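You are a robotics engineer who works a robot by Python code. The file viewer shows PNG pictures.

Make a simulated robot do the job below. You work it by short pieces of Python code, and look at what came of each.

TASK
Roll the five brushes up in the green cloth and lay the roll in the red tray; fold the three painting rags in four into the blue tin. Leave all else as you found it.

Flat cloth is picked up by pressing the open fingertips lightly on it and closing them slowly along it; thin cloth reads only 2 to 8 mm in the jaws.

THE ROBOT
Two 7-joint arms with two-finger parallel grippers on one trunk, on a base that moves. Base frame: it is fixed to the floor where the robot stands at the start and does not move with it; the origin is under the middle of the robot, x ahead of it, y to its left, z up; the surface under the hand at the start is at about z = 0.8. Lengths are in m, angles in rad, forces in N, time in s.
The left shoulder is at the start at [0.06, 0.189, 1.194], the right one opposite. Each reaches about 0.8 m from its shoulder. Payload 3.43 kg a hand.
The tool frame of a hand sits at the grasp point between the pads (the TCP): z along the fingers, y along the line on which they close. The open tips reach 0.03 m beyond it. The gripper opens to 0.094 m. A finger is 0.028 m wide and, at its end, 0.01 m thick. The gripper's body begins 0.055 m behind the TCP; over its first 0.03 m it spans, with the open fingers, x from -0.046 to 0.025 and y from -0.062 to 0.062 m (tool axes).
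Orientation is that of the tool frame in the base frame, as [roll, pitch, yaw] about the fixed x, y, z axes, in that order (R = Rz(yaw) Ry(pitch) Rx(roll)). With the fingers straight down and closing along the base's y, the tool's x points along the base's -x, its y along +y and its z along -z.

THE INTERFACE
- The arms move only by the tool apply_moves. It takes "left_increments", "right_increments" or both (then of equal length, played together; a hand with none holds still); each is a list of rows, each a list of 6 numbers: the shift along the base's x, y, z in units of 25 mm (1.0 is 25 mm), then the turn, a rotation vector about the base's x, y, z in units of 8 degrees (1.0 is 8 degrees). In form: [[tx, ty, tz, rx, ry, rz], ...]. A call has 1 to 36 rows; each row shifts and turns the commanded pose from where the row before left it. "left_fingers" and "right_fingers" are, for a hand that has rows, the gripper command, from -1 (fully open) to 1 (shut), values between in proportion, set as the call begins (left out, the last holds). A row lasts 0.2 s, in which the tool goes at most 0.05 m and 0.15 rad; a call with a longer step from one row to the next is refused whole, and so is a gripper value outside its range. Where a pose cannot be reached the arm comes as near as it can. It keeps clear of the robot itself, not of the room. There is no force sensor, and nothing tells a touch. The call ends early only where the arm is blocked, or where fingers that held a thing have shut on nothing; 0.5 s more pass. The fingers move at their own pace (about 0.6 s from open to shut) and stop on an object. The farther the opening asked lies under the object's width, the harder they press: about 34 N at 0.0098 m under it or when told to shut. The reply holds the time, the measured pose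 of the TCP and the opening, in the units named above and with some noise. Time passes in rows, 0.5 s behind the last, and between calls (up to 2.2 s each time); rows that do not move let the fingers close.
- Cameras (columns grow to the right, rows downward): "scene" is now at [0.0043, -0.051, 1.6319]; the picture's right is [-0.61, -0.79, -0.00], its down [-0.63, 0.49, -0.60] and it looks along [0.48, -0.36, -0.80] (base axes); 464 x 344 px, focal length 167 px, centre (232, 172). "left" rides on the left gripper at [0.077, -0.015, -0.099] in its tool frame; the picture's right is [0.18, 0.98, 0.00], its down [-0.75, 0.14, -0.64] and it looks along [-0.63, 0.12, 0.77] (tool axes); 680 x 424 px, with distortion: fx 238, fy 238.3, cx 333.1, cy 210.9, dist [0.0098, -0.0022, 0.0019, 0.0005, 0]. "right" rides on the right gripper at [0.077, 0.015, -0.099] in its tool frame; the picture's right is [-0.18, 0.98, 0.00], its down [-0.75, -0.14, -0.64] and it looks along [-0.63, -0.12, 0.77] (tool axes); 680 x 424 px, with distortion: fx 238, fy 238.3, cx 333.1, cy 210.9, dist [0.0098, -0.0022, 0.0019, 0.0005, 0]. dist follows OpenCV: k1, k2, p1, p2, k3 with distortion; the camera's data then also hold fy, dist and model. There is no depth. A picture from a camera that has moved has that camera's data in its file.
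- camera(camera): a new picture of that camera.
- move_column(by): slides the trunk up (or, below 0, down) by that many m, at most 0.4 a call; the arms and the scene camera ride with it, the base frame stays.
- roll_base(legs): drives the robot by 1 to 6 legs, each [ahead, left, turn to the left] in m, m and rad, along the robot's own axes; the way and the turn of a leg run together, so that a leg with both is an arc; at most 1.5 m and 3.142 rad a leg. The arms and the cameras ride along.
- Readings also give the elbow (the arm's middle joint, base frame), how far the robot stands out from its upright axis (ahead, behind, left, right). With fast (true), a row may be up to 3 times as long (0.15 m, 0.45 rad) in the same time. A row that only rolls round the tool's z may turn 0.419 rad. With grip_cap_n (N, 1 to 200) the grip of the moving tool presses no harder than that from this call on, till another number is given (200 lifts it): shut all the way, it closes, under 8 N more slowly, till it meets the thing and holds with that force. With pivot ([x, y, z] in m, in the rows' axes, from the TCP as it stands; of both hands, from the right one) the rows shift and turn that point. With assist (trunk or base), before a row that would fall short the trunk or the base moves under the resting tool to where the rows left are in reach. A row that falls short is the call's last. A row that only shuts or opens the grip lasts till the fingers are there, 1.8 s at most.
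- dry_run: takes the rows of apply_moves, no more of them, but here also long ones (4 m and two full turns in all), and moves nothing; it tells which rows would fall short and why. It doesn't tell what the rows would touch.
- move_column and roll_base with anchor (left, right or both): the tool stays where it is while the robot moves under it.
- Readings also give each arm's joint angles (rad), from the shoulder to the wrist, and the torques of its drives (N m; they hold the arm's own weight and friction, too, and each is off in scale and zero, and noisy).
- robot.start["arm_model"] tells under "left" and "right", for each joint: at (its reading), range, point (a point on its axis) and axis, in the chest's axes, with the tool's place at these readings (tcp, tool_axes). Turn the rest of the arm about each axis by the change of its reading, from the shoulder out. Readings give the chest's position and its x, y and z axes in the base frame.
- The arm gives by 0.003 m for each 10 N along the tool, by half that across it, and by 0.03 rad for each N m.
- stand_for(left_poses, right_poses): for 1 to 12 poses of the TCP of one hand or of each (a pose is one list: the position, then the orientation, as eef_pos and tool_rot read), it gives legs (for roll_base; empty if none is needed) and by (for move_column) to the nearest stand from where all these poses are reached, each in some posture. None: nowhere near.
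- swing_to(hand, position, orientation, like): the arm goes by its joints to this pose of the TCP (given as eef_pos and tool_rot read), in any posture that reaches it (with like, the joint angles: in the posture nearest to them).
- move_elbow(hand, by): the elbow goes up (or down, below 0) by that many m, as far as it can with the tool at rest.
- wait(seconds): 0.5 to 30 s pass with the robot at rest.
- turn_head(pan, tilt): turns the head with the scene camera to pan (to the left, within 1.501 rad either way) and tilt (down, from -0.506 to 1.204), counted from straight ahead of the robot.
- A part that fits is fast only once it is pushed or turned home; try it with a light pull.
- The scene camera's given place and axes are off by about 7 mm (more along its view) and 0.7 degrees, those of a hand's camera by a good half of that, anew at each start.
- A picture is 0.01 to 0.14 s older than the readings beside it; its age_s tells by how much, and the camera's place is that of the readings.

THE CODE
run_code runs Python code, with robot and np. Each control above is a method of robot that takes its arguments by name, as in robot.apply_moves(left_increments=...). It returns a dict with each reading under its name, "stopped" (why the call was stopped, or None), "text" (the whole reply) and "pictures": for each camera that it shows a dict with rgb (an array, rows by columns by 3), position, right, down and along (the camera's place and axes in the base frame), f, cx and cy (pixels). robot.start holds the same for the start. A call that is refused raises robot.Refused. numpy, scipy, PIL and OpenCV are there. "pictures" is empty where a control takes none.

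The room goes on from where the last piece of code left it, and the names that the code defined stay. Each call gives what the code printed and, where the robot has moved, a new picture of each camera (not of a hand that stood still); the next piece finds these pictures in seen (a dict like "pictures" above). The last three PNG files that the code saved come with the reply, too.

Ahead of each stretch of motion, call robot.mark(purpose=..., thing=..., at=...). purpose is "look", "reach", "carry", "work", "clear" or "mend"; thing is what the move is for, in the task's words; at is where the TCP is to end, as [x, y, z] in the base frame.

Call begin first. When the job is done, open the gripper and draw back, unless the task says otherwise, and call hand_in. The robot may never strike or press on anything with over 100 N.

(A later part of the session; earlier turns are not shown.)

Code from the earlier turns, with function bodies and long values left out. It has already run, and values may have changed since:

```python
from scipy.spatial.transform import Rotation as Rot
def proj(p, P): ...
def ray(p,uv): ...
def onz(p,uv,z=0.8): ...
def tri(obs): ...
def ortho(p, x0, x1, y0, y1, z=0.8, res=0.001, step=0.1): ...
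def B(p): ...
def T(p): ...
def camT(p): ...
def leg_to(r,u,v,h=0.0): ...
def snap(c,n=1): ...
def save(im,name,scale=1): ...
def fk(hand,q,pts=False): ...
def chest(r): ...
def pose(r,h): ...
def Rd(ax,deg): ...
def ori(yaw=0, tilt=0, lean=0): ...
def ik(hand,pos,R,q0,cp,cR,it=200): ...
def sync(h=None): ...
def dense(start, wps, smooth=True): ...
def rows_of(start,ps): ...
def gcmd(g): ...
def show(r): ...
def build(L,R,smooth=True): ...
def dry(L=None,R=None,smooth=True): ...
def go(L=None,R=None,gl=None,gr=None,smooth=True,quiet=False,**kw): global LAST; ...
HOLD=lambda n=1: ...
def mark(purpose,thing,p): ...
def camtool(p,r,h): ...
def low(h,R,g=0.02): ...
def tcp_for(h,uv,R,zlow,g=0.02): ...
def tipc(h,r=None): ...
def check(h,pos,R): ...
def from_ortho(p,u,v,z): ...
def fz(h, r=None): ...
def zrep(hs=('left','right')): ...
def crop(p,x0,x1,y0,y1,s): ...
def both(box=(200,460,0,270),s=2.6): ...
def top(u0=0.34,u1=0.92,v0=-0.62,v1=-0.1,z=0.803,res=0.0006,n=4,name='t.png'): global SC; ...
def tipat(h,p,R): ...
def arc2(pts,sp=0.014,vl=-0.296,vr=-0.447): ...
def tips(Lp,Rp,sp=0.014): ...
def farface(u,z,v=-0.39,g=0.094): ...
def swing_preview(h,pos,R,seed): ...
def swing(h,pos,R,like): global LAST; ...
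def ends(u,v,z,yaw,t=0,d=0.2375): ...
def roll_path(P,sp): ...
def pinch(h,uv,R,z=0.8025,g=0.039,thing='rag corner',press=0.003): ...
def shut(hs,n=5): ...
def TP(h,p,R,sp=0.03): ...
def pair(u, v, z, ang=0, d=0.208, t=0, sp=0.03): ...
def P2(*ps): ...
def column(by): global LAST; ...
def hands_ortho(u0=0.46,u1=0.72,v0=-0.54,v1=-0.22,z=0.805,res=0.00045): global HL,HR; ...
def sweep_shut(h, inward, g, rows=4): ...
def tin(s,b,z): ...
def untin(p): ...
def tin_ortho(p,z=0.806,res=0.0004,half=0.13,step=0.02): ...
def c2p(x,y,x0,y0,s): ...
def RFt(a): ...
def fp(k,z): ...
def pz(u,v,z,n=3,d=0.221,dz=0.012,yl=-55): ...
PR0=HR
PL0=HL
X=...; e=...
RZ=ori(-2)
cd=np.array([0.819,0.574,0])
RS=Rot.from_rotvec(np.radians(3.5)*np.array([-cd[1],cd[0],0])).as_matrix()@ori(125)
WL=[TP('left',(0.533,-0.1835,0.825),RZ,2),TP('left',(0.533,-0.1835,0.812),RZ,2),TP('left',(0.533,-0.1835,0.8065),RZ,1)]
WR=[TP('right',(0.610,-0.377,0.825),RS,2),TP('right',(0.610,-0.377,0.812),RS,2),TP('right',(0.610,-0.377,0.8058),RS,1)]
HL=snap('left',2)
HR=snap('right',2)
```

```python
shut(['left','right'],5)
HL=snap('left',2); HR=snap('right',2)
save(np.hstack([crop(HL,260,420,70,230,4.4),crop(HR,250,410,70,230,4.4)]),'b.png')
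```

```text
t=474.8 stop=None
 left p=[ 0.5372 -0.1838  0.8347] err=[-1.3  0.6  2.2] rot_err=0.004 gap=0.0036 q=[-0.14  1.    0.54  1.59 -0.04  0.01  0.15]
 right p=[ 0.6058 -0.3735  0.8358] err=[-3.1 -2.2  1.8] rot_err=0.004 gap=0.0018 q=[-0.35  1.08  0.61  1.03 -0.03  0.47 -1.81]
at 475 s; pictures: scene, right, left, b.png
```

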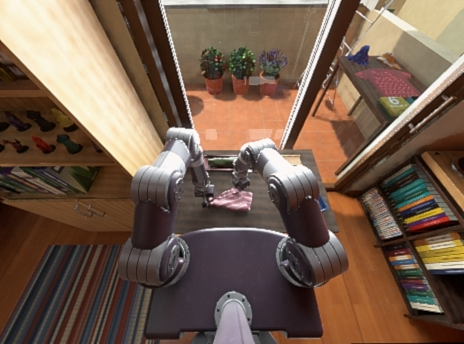

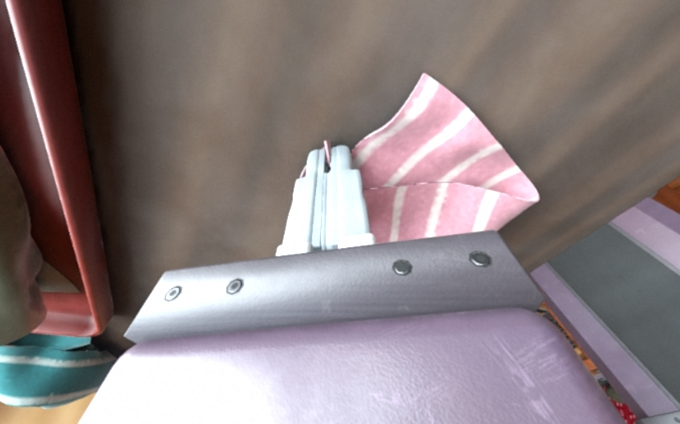

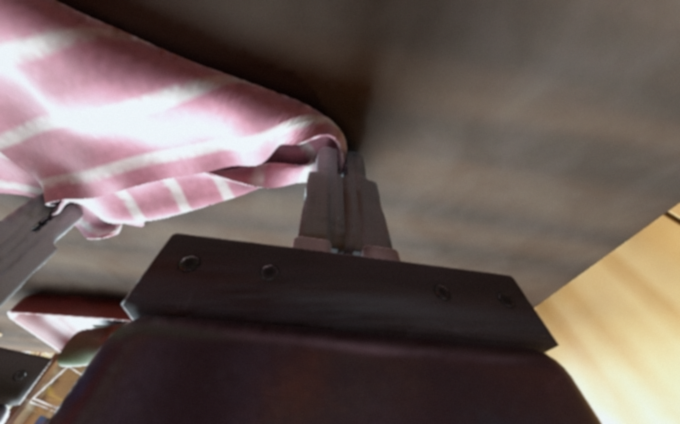

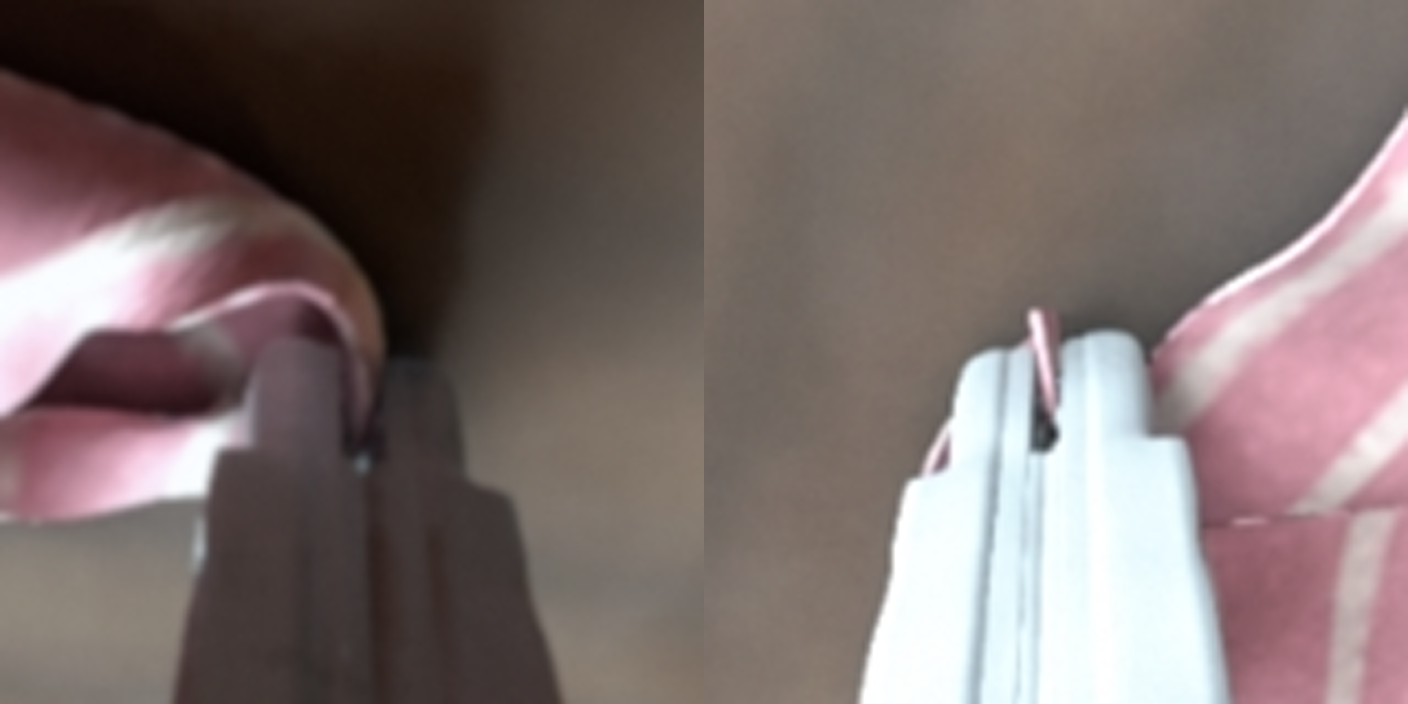

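```python
WL=[TP('left',(0.535,-0.187,0.835),ori(-5),2),TP('left',(0.585,-0.225,0.94),ori(-28),6),TP('left',(0.672,-0.274,1.068),ori(-55),7)]
WR=[TP('right',(0.608,-0.379,0.836),ori(122),2),TP('right',(0.625,-0.428,0.94),ori(106),6),TP('right',(0.672,-0.483,1.068),ori(90),7)]
dry(L=WL,R=WR); mark("work","pink rag: lift by one hem",WR[-1][0]); go(L=WL,R=WR)
ps=snap('scene',4); HL=snap('left',2); HR=snap('right',2)
save(crop(ps,195,285,135,215,11),'s.png'); both((100,480,0,270),1.8)
```

```text
16 every row is in reach
t=479.4 stop=None
 left p=[ 0.6742 -0.2787  1.0948] err=[-0.4  0.2  0.8] rot_err=0.003 gap=0.0022 q=[-0.3   0.75  0.13  1.37  0.    0.89 -0.66]
 right p=[ 0.6696 -0.4796  1.0976] err=[-3.  -1.9  1.3] rot_err=0.001 gap=0.0018 q=[-0.08  0.52  0.47  1.28  0.    0.87 -1.5 ]
at 480 s; pictures: scene, right, left, s.png, a.png
```

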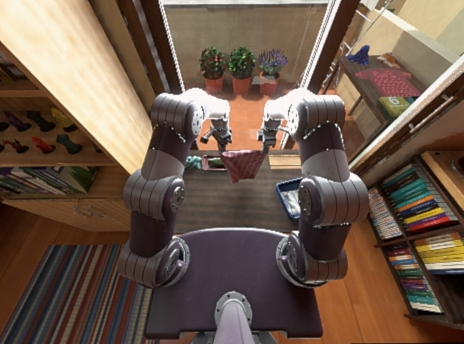

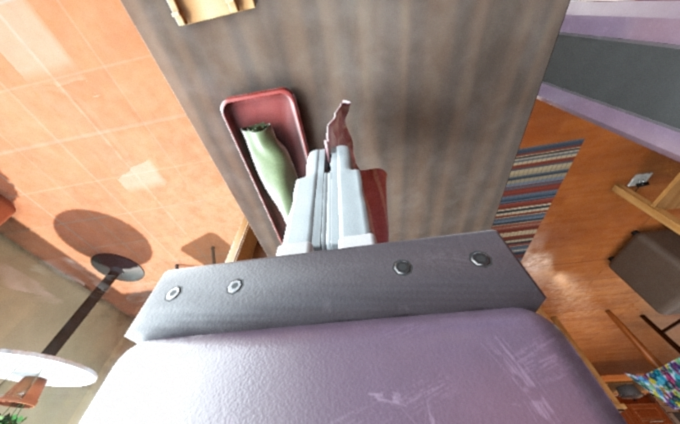

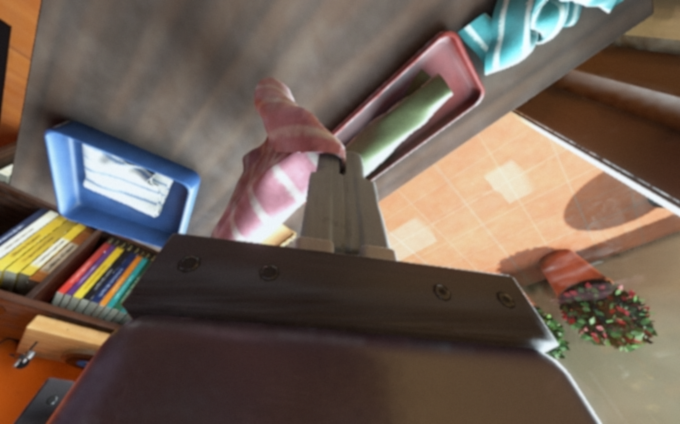

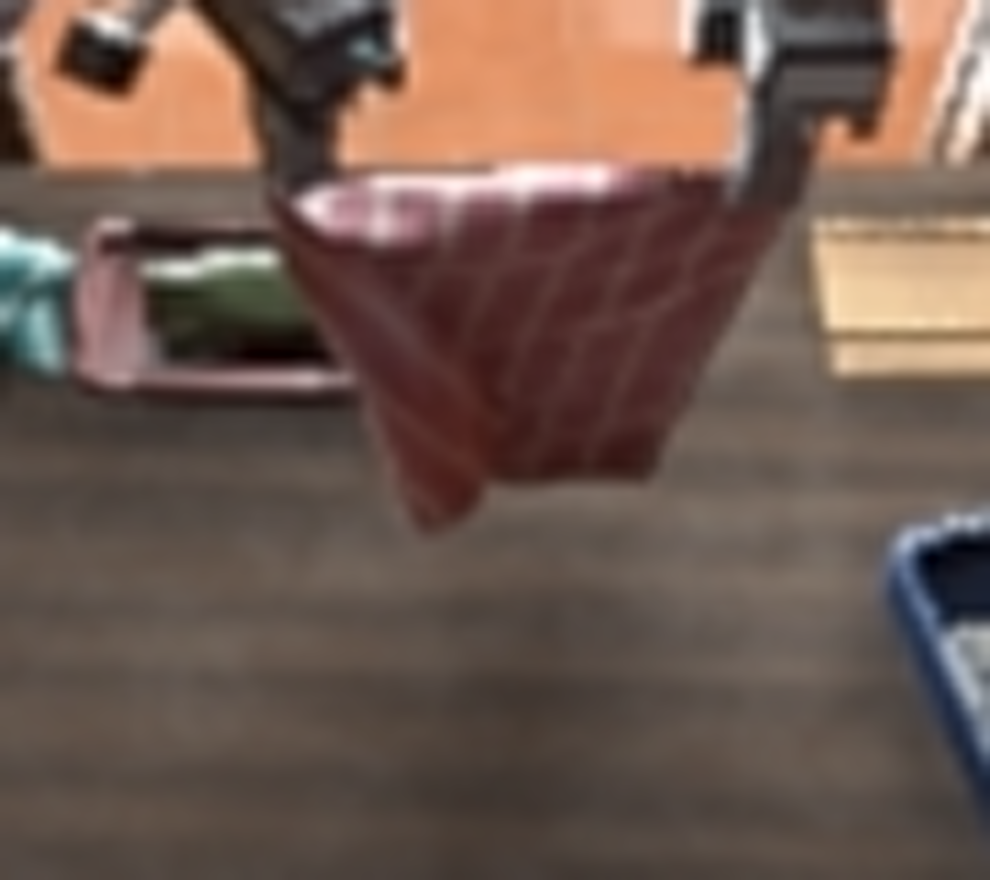

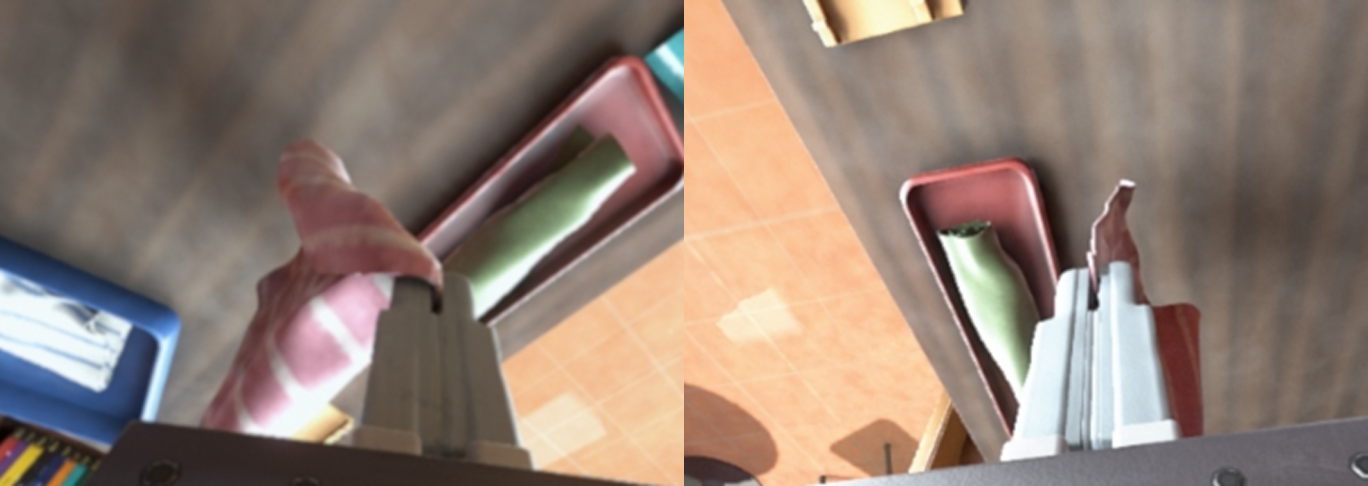

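```python
WL=[TP('left',(0.672,-0.269,1.075),ori(-115),8)]; WR=[TP('right',(0.672,-0.483,1.07),ori(90),8)]
print(check('left',*WL[0][:2]))
mark("work","pink rag: spread the hem",WL[-1][0]); go(L=WL,R=WR)
ps=snap('scene',2); HL=snap('left',1); HR=snap('right',1)
save(crop(ps,195,285,135,215,11),'s.png'); both((100,480,0,270),1.8)
```

```text
(array([-0.29,  0.73,  0.14,  1.39, -0.  ,  0.89, -1.71]), np.float64(0.0))
t=483.1 stop=None
 left p=[ 0.6681 -0.2736  1.1022] err=[-0.9  0.1  1.2] rot_err=0.009 gap=0.0022 q=[-0.29  0.71  0.15  1.4  -0.    0.89 -1.7 ]
 right p=[ 0.6695 -0.4795  1.0996] err=[-3.1 -1.8  1.3] rot_err=0.002 gap=0.0018 q=[-0.08  0.52  0.46  1.28  0.    0.88 -1.5 ]
at 486 s; pictures: scene, left, s.png, a.png
```

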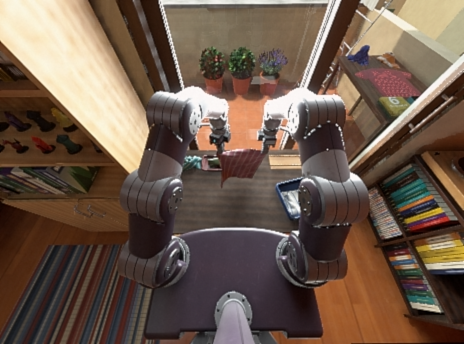

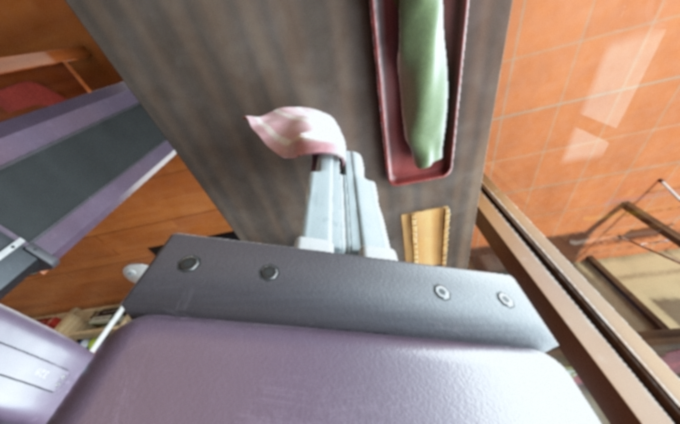

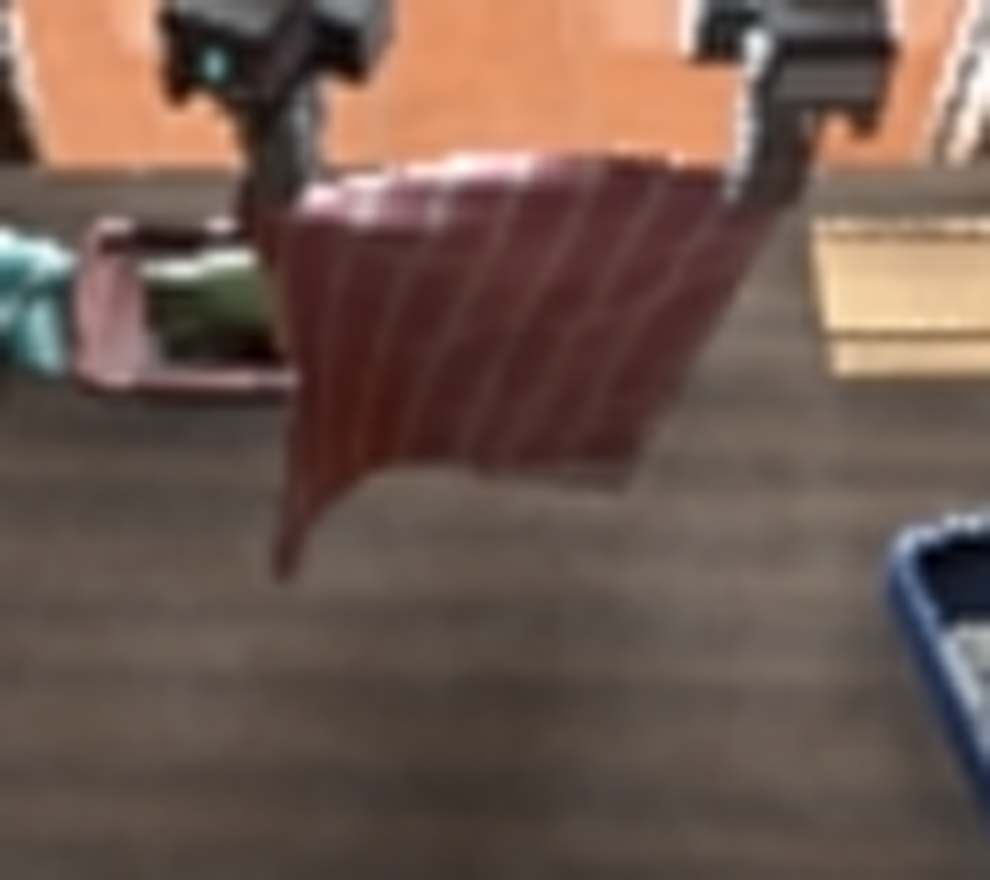

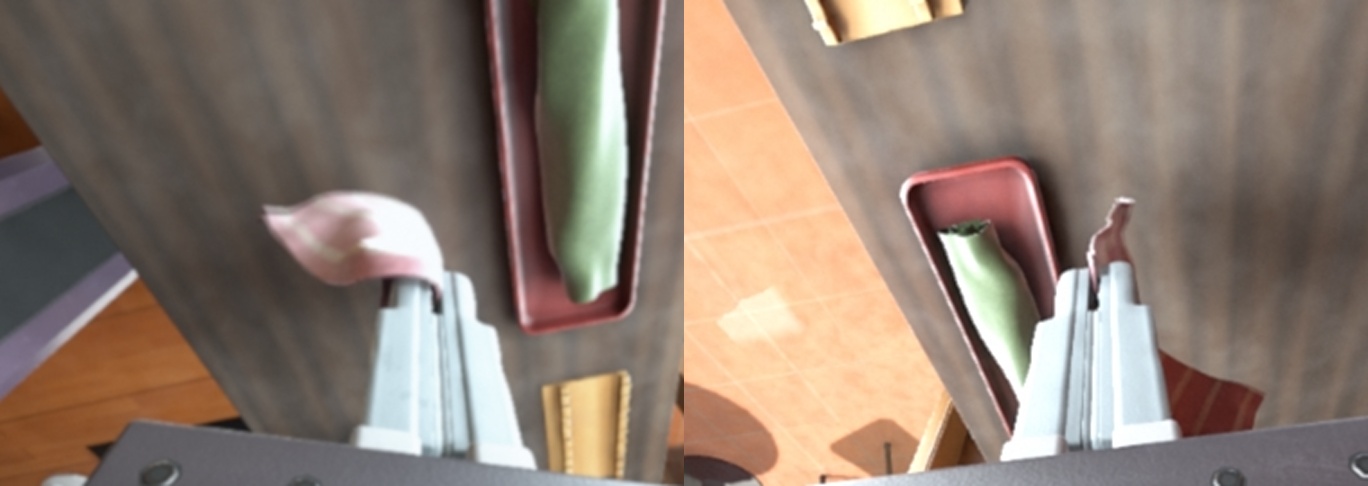

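```python
WL=[TP('left',(0.675,-0.262,1.06),ori(-125),4)]; WR=[TP('right',(0.672,-0.488,1.08),ori(90),4)]
mark("work","pink rag: spread the hem",WL[-1][0]); go(L=WL,R=WR)
ps=snap('scene',2); HL=snap('left',1); HR=snap('right',1)
save(crop(ps,195,285,135,215,11),'s.png'); both((100,480,0,270),1.8)
```

```text
t=487.4 stop=None
 left p=[ 0.6706 -0.2671  1.0872] err=[-0.7 -0.9  1.2] rot_err=0.006 gap=0.0022 q=[-0.27  0.73  0.17  1.4   0.    0.85 -1.91]
 right p=[ 0.6697 -0.4836  1.109 ] err=[-2.9 -0.9  0.7] rot_err=0.005 gap=0.0018 q=[-0.07  0.51  0.45  1.28  0.01  0.9  -1.51]
at 491 s; pictures: scene, right, left, s.png, a.png
```

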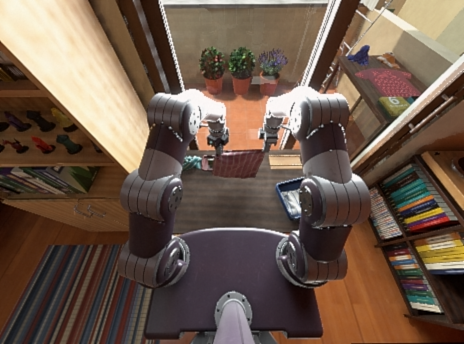

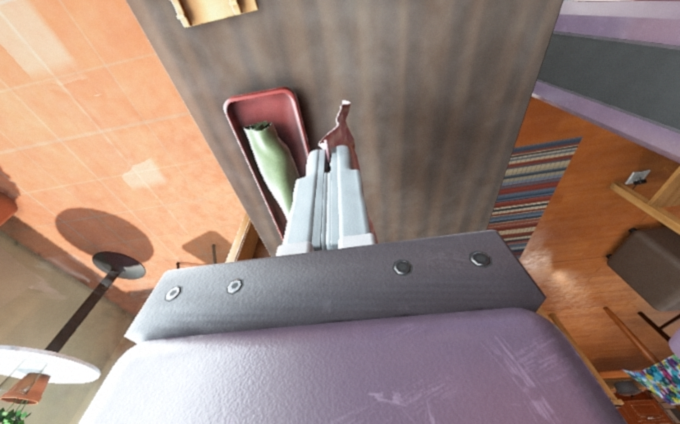

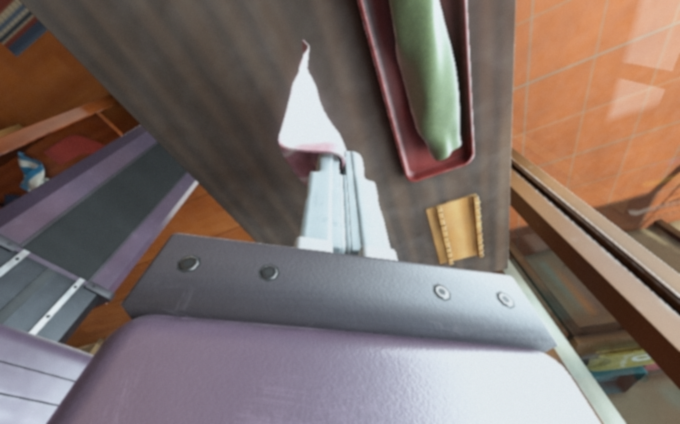

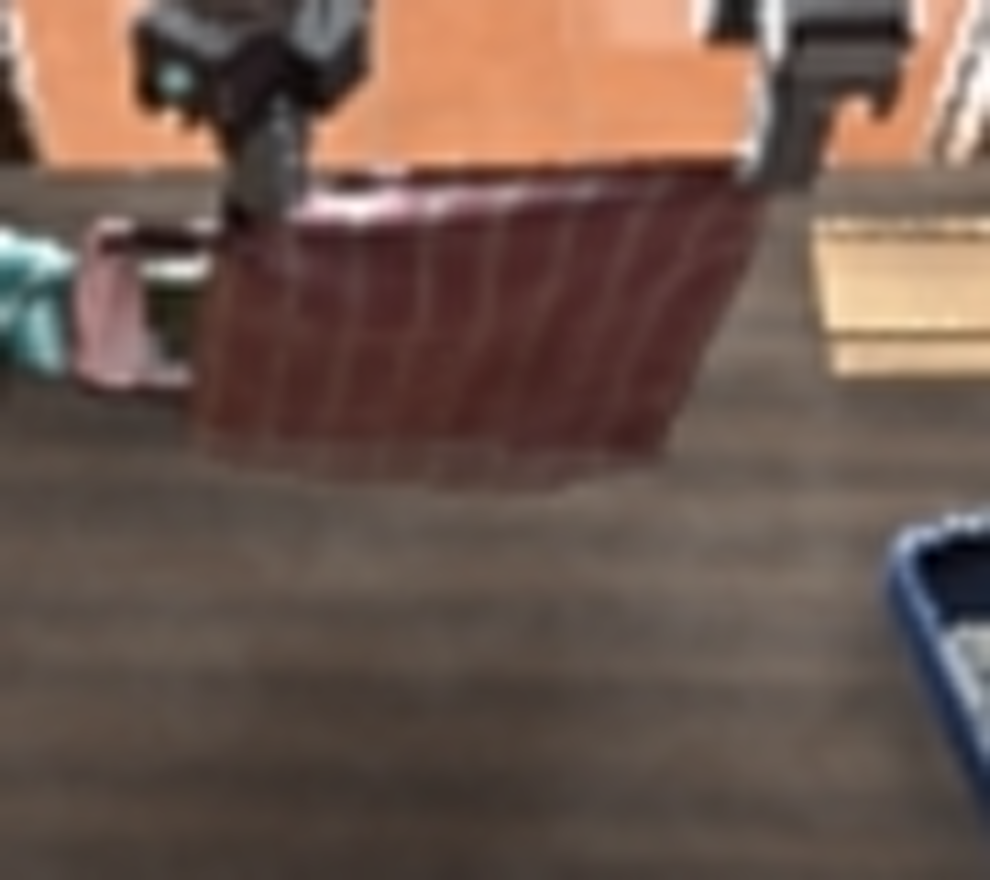

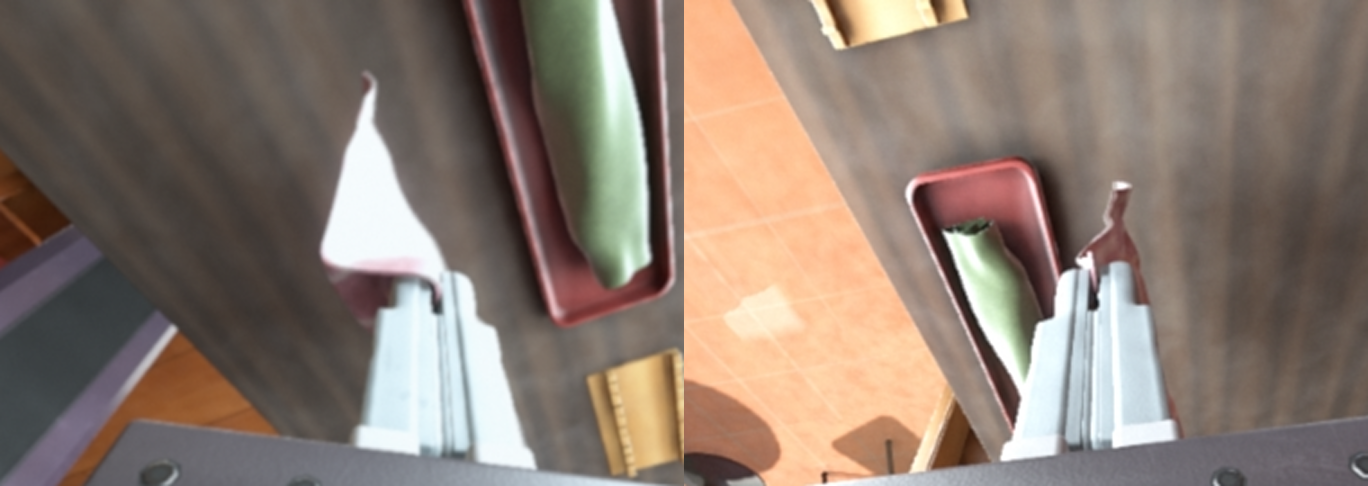

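```python
def pz(u,v,z,n=3,d=0.223,dz=-0.018,yl=-125):
    return TP('left',(u,v+d/2,z+dz),ori(yl),n),TP('right',(u,v-d/2,z),ori(90),n)
vc=-0.385
W=P2(pz(0.69,vc,1.05,3),pz(0.668,vc,1.022,3),pz(0.595,vc,0.968,4),pz(0.525,vc,0.91,4,dz=-0.015),pz(0.48,vc,0.892,2,dz=-0.012))
dry(**W); mark("work","pink rag: lay the lower half down",W['R'][-1][0])
go(**W)
top(0.42,0.78,-0.56,-0.18,res=0.0005)
hands_ortho(0.42,0.72,-0.54,-0.2)
```

```text
17 every row is in reach
t=495.2 stop=None
 left p=[ 0.4748 -0.2777  0.9068] err=[-1.5 -0.1  0.8] rot_err=0.004 gap=0.0022 q=[-0.48  0.69  0.61  1.84 -0.1   0.   -1.59]
 right p=[ 0.4778 -0.4923  0.9214] err=[-2.8 -1.1  1.1] rot_err=0.003 gap=0.0018 q=[-0.08  0.36  1.02  1.7   0.06  0.06 -1.55]
at 495 s; pictures: scene, right, left, t.png, a.png
```

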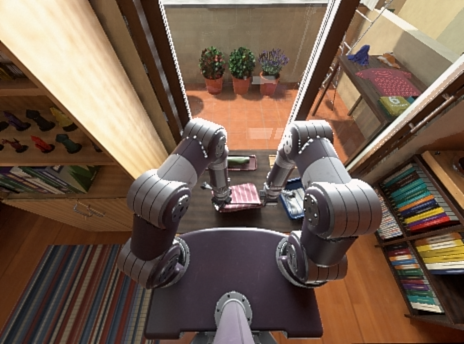

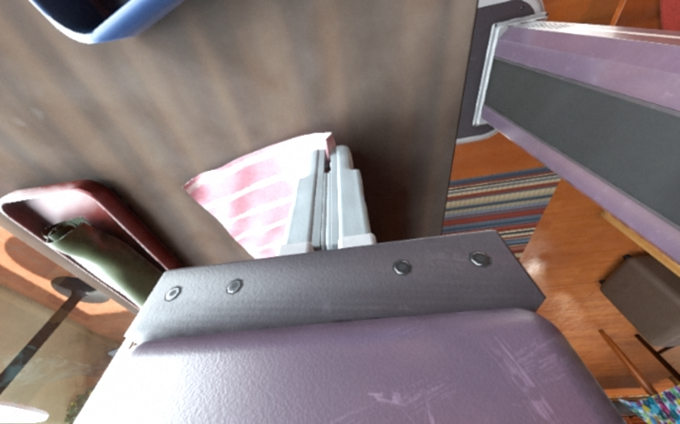

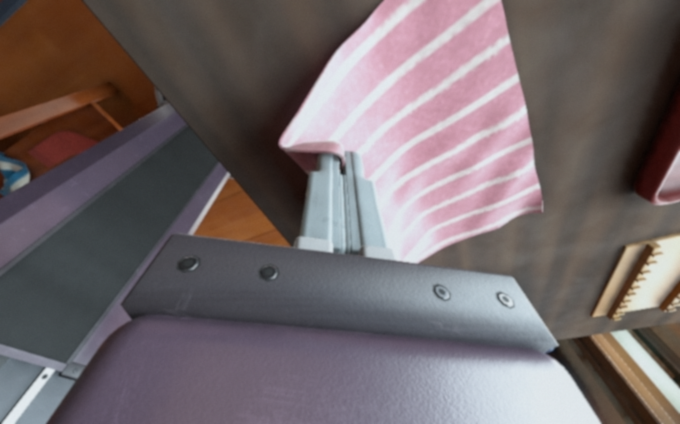

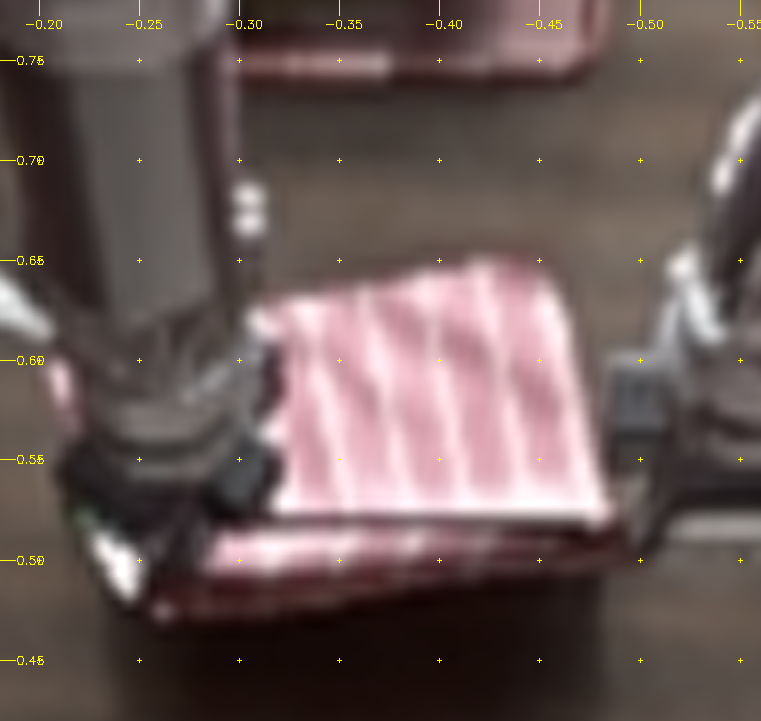

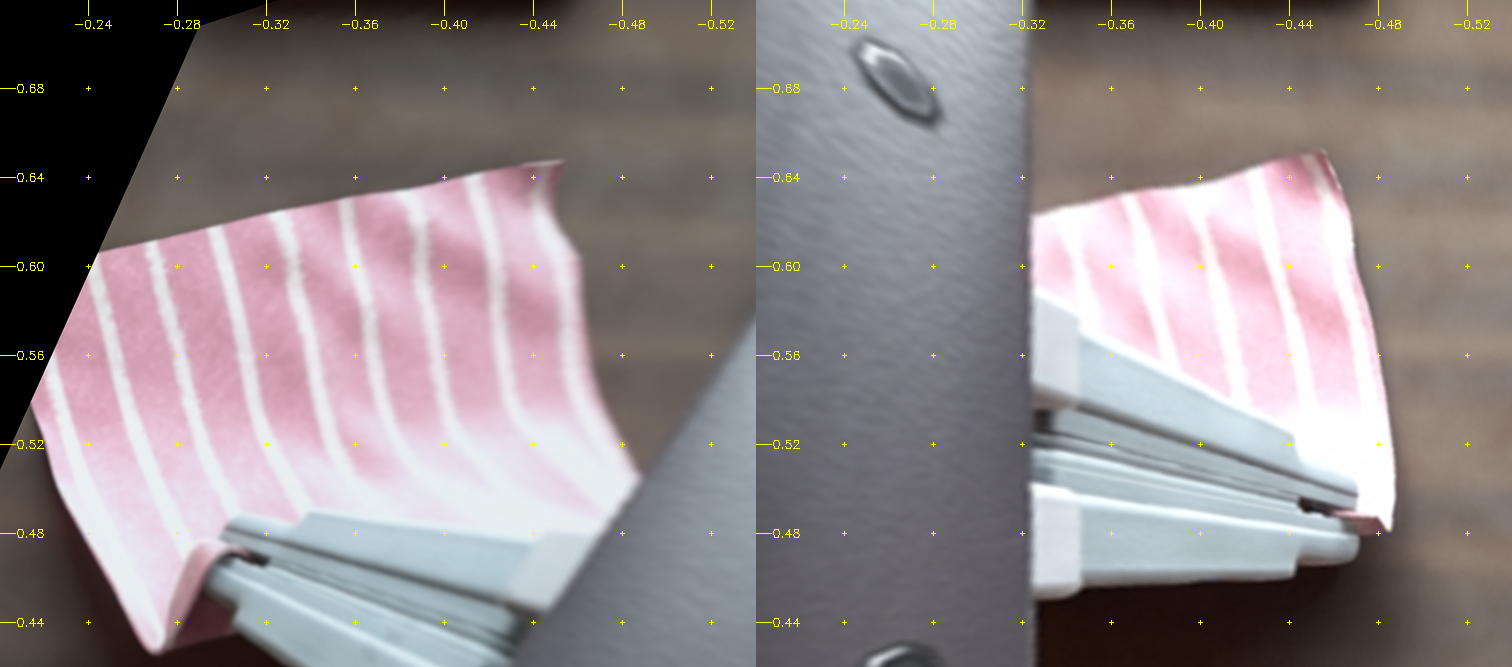

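```python
Ls=[(0.49,-0.256,0.90,-103),(0.527,-0.236,0.897,-80),(0.566,-0.218,0.867,-57),(0.588,-0.206,0.832,-34),(0.591,-0.205,0.813,-15)]
Rs=[(0.52,-0.475,0.905,93),(0.565,-0.452,0.895,97),(0.605,-0.432,0.865,100),(0.628,-0.42,0.832,101),(0.630,-0.419,0.814,101)]
ns=[3,3,3,3,3]
WL=[TP('left',a[:3],ori(a[3]),n) for a,n in zip(Ls,ns)]; WR=[TP('right',a[:3],ori(a[3]),n) for a,n in zip(Rs,ns)]
dry(L=WL,R=WR)
mark("work","pink rag: first fold",WR[-1][0])
go(L=WL,R=WR)
top(0.42,0.72,-0.54,-0.15,res=0.0005)
hands_ortho(0.46,0.68,-0.50,-0.16,res=0.00048)
save(np.hstack([crop(HL,180,480,0,270,2.3),crop(HR,180,480,0,270,2.3)]),'b.png')
```

```text
16 every row is in reach
t=499.1 stop=None
 left p=[ 0.5945 -0.2061  0.8408] err=[-1.7  1.   1.8] rot_err=0.005 gap=0.0018 q=[-0.18  1.04  0.5   1.38 -0.01  0.22 -0.07]
 right p=[ 0.626  -0.4144  0.843 ] err=[-3.6 -0.7  0.7] rot_err=0.005 gap=0.0018 q=[-0.24  1.01  0.68  1.04 -0.02  0.41 -1.51]
at 499 s; pictures: scene, right, left, t.png, a.png, b.png
```

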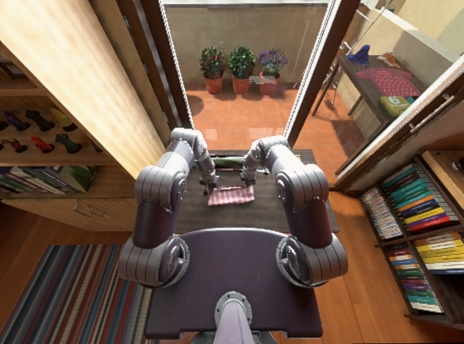

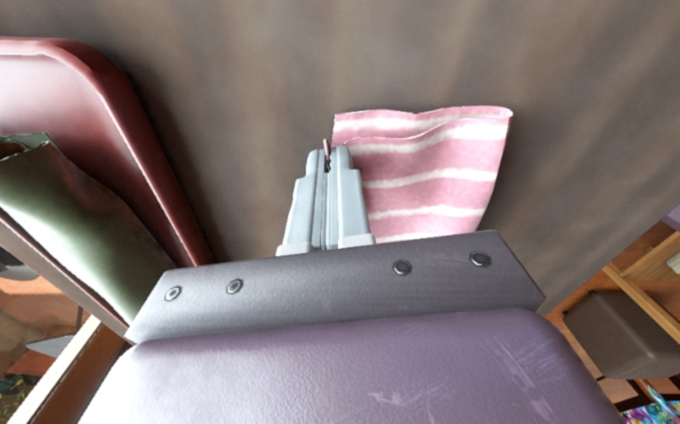

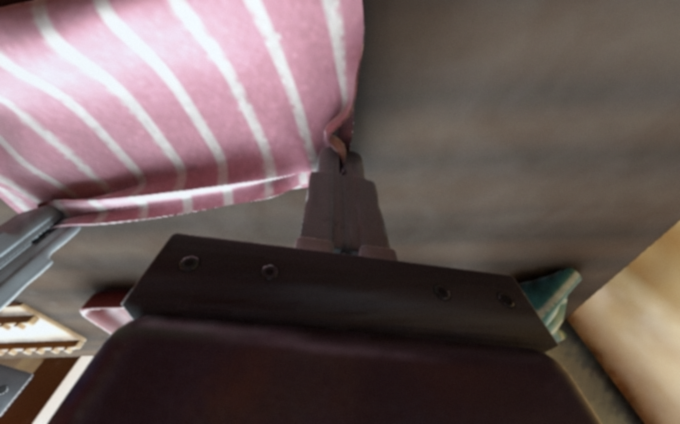

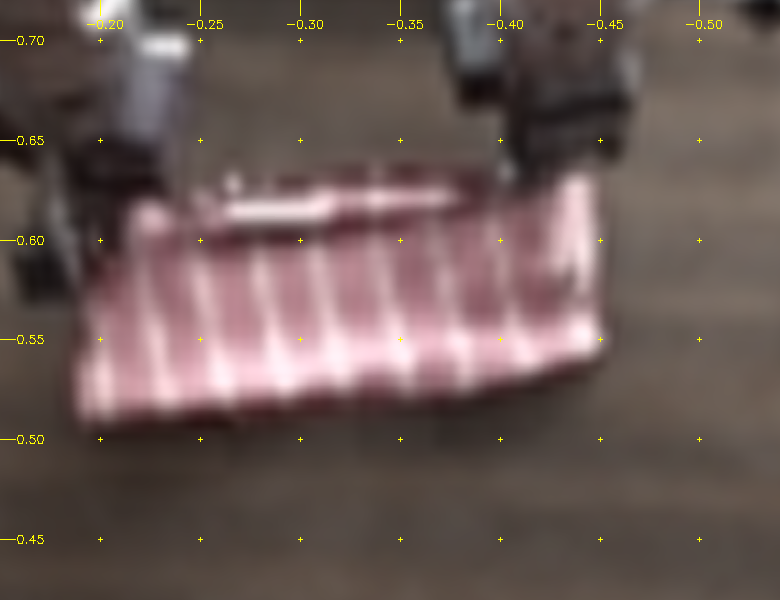

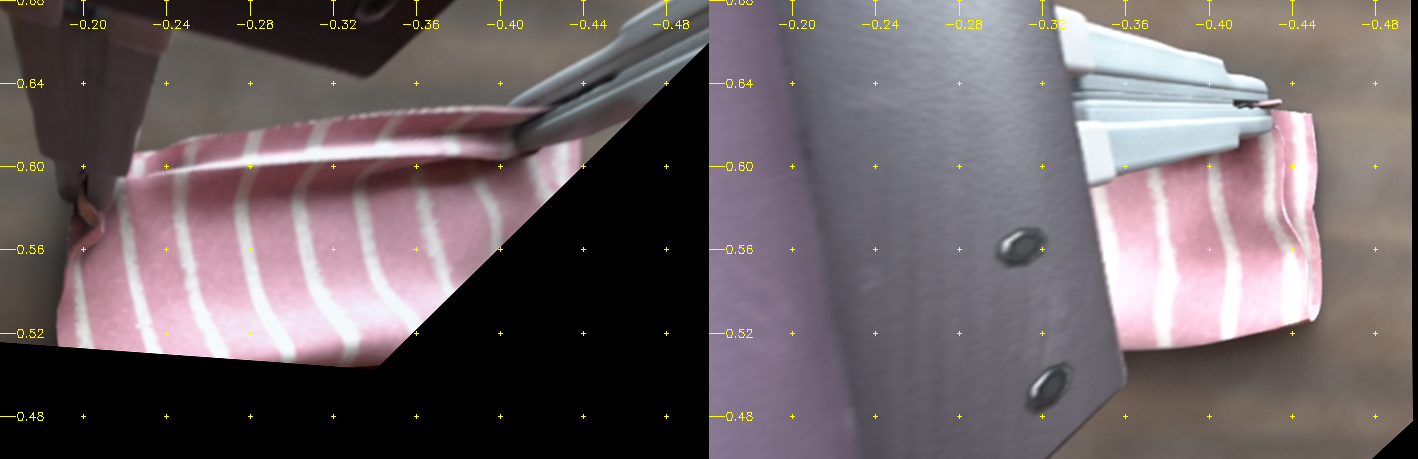

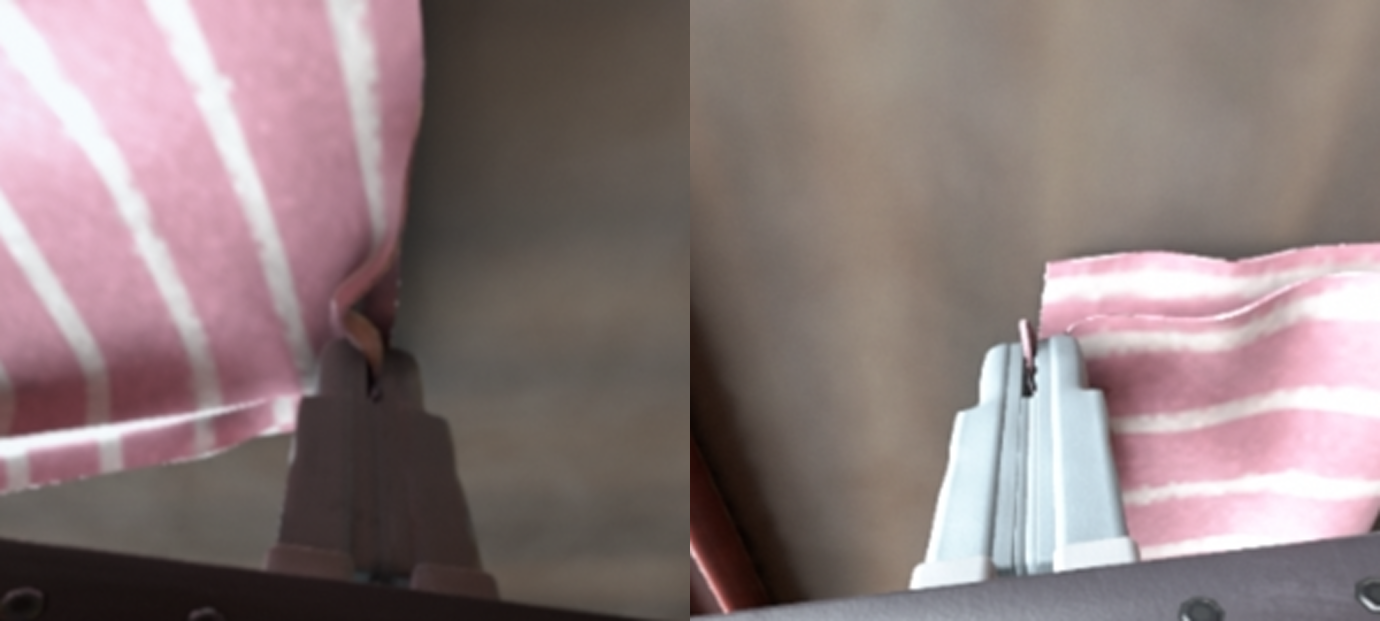

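```python
WL=[TP('left',(0.574,-0.208,0.812),ori(-12),4)]; WR=[TP('right',(0.611,-0.420,0.8125),ori(99),4)]
mark("work","pink rag: first fold",WR[-1][0]); go(L=WL,R=WR,quiet=True)
top(0.42,0.72,-0.54,-0.15,res=0.0005)
hands_ortho(0.46,0.68,-0.50,-0.16,res=0.00048)
save(np.hstack([crop(HL,0,420,0,270,1.9),crop(HR,260,540,40,270,2.23)[:513]]),'b.png')
```

```text
at 501 s; pictures: scene, right, left, t.png, a.png, b.png
```

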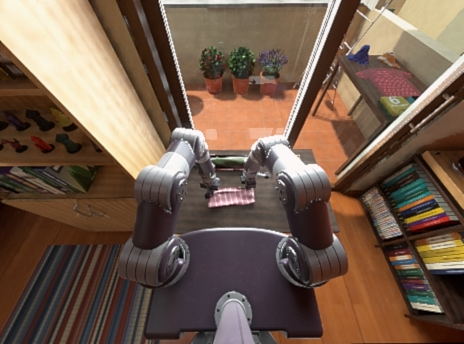

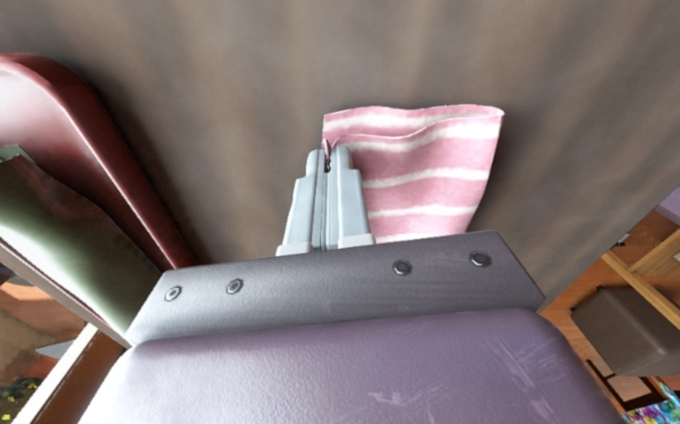

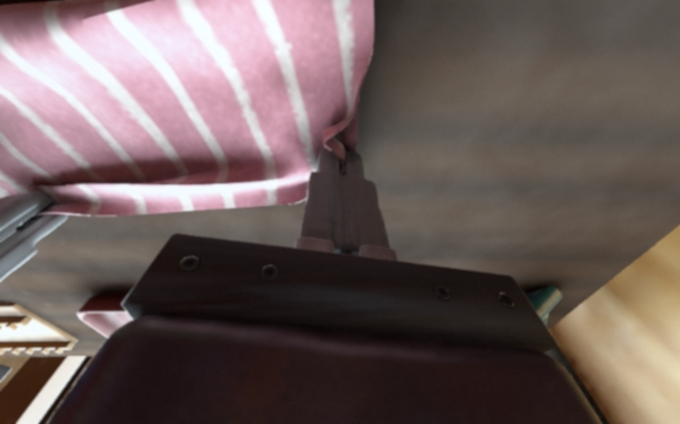

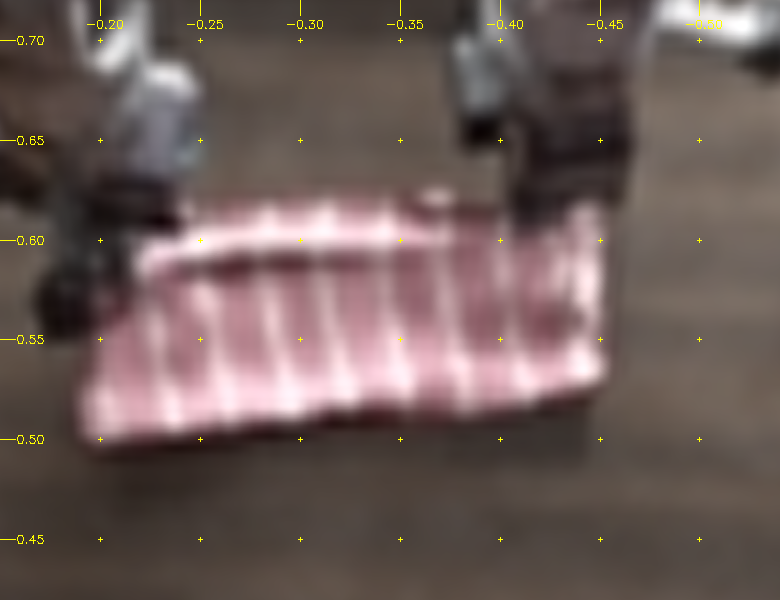

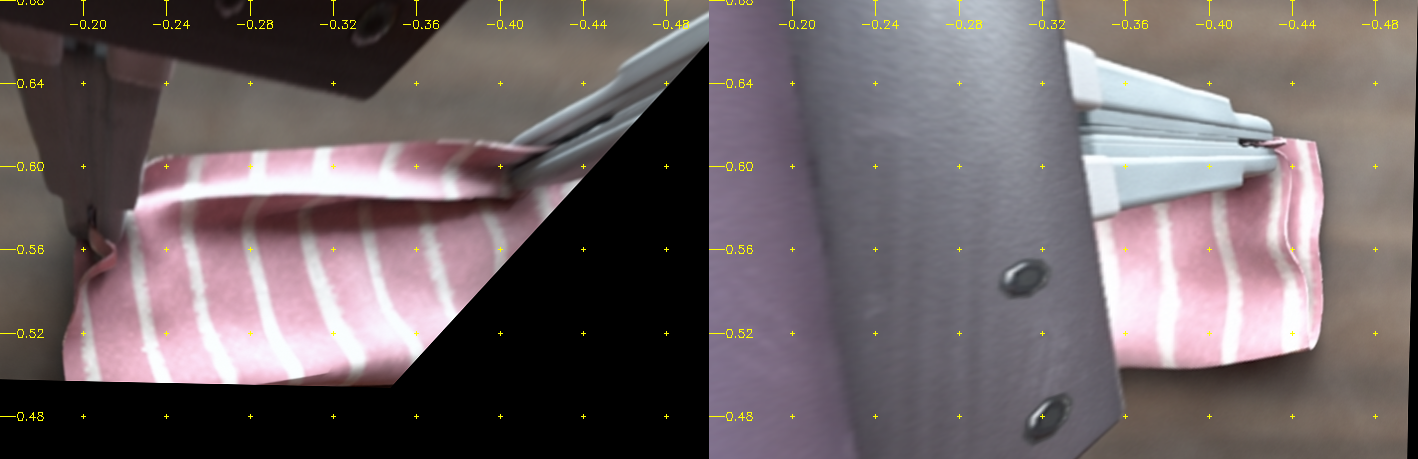

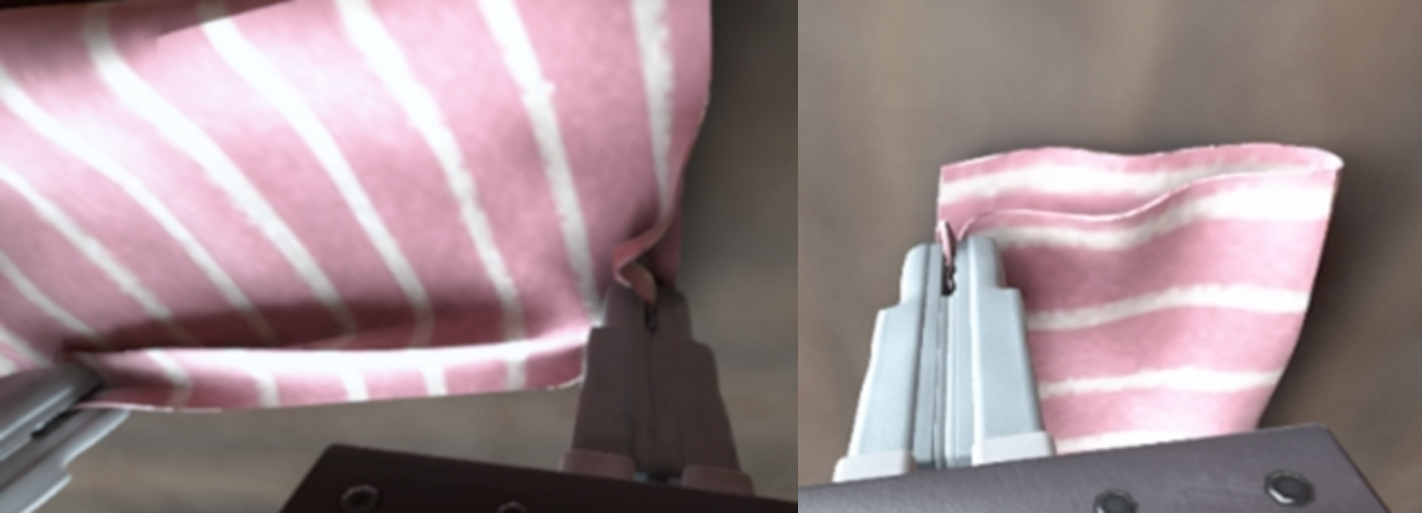

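```python
WL=[TP('left',(0.572,-0.208,0.835),ori(-12),2),TP('left',(0.558,-0.210,0.848),ori(-12),2),TP('left',(0.556,-0.210,0.83),ori(-12),2),TP('left',(0.561,-0.209,0.812),ori(-12),2)]
WR=[TP('right',(0.608,-0.420,0.836),ori(99),2),TP('right',(0.592,-0.421,0.849),ori(99),2),TP('right',(0.589,-0.421,0.831),ori(99),2),TP('right',(0.594,-0.420,0.8125),ori(99),2)]
mark("work","pink rag: first fold",WR[-1][0]); go(L=WL,R=WR,quiet=True)
top(0.42,0.72,-0.54,-0.15,res=0.0005)
hands_ortho(0.46,0.68,-0.50,-0.16,res=0.00048)
save(np.hstack([crop(HL,0,420,0,270,1.9),crop(HR,260,540,40,270,2.23)[:513]]),'b.png')
```

```text
at 504 s; pictures: scene, right, left, t.png, a.png, b.png
```

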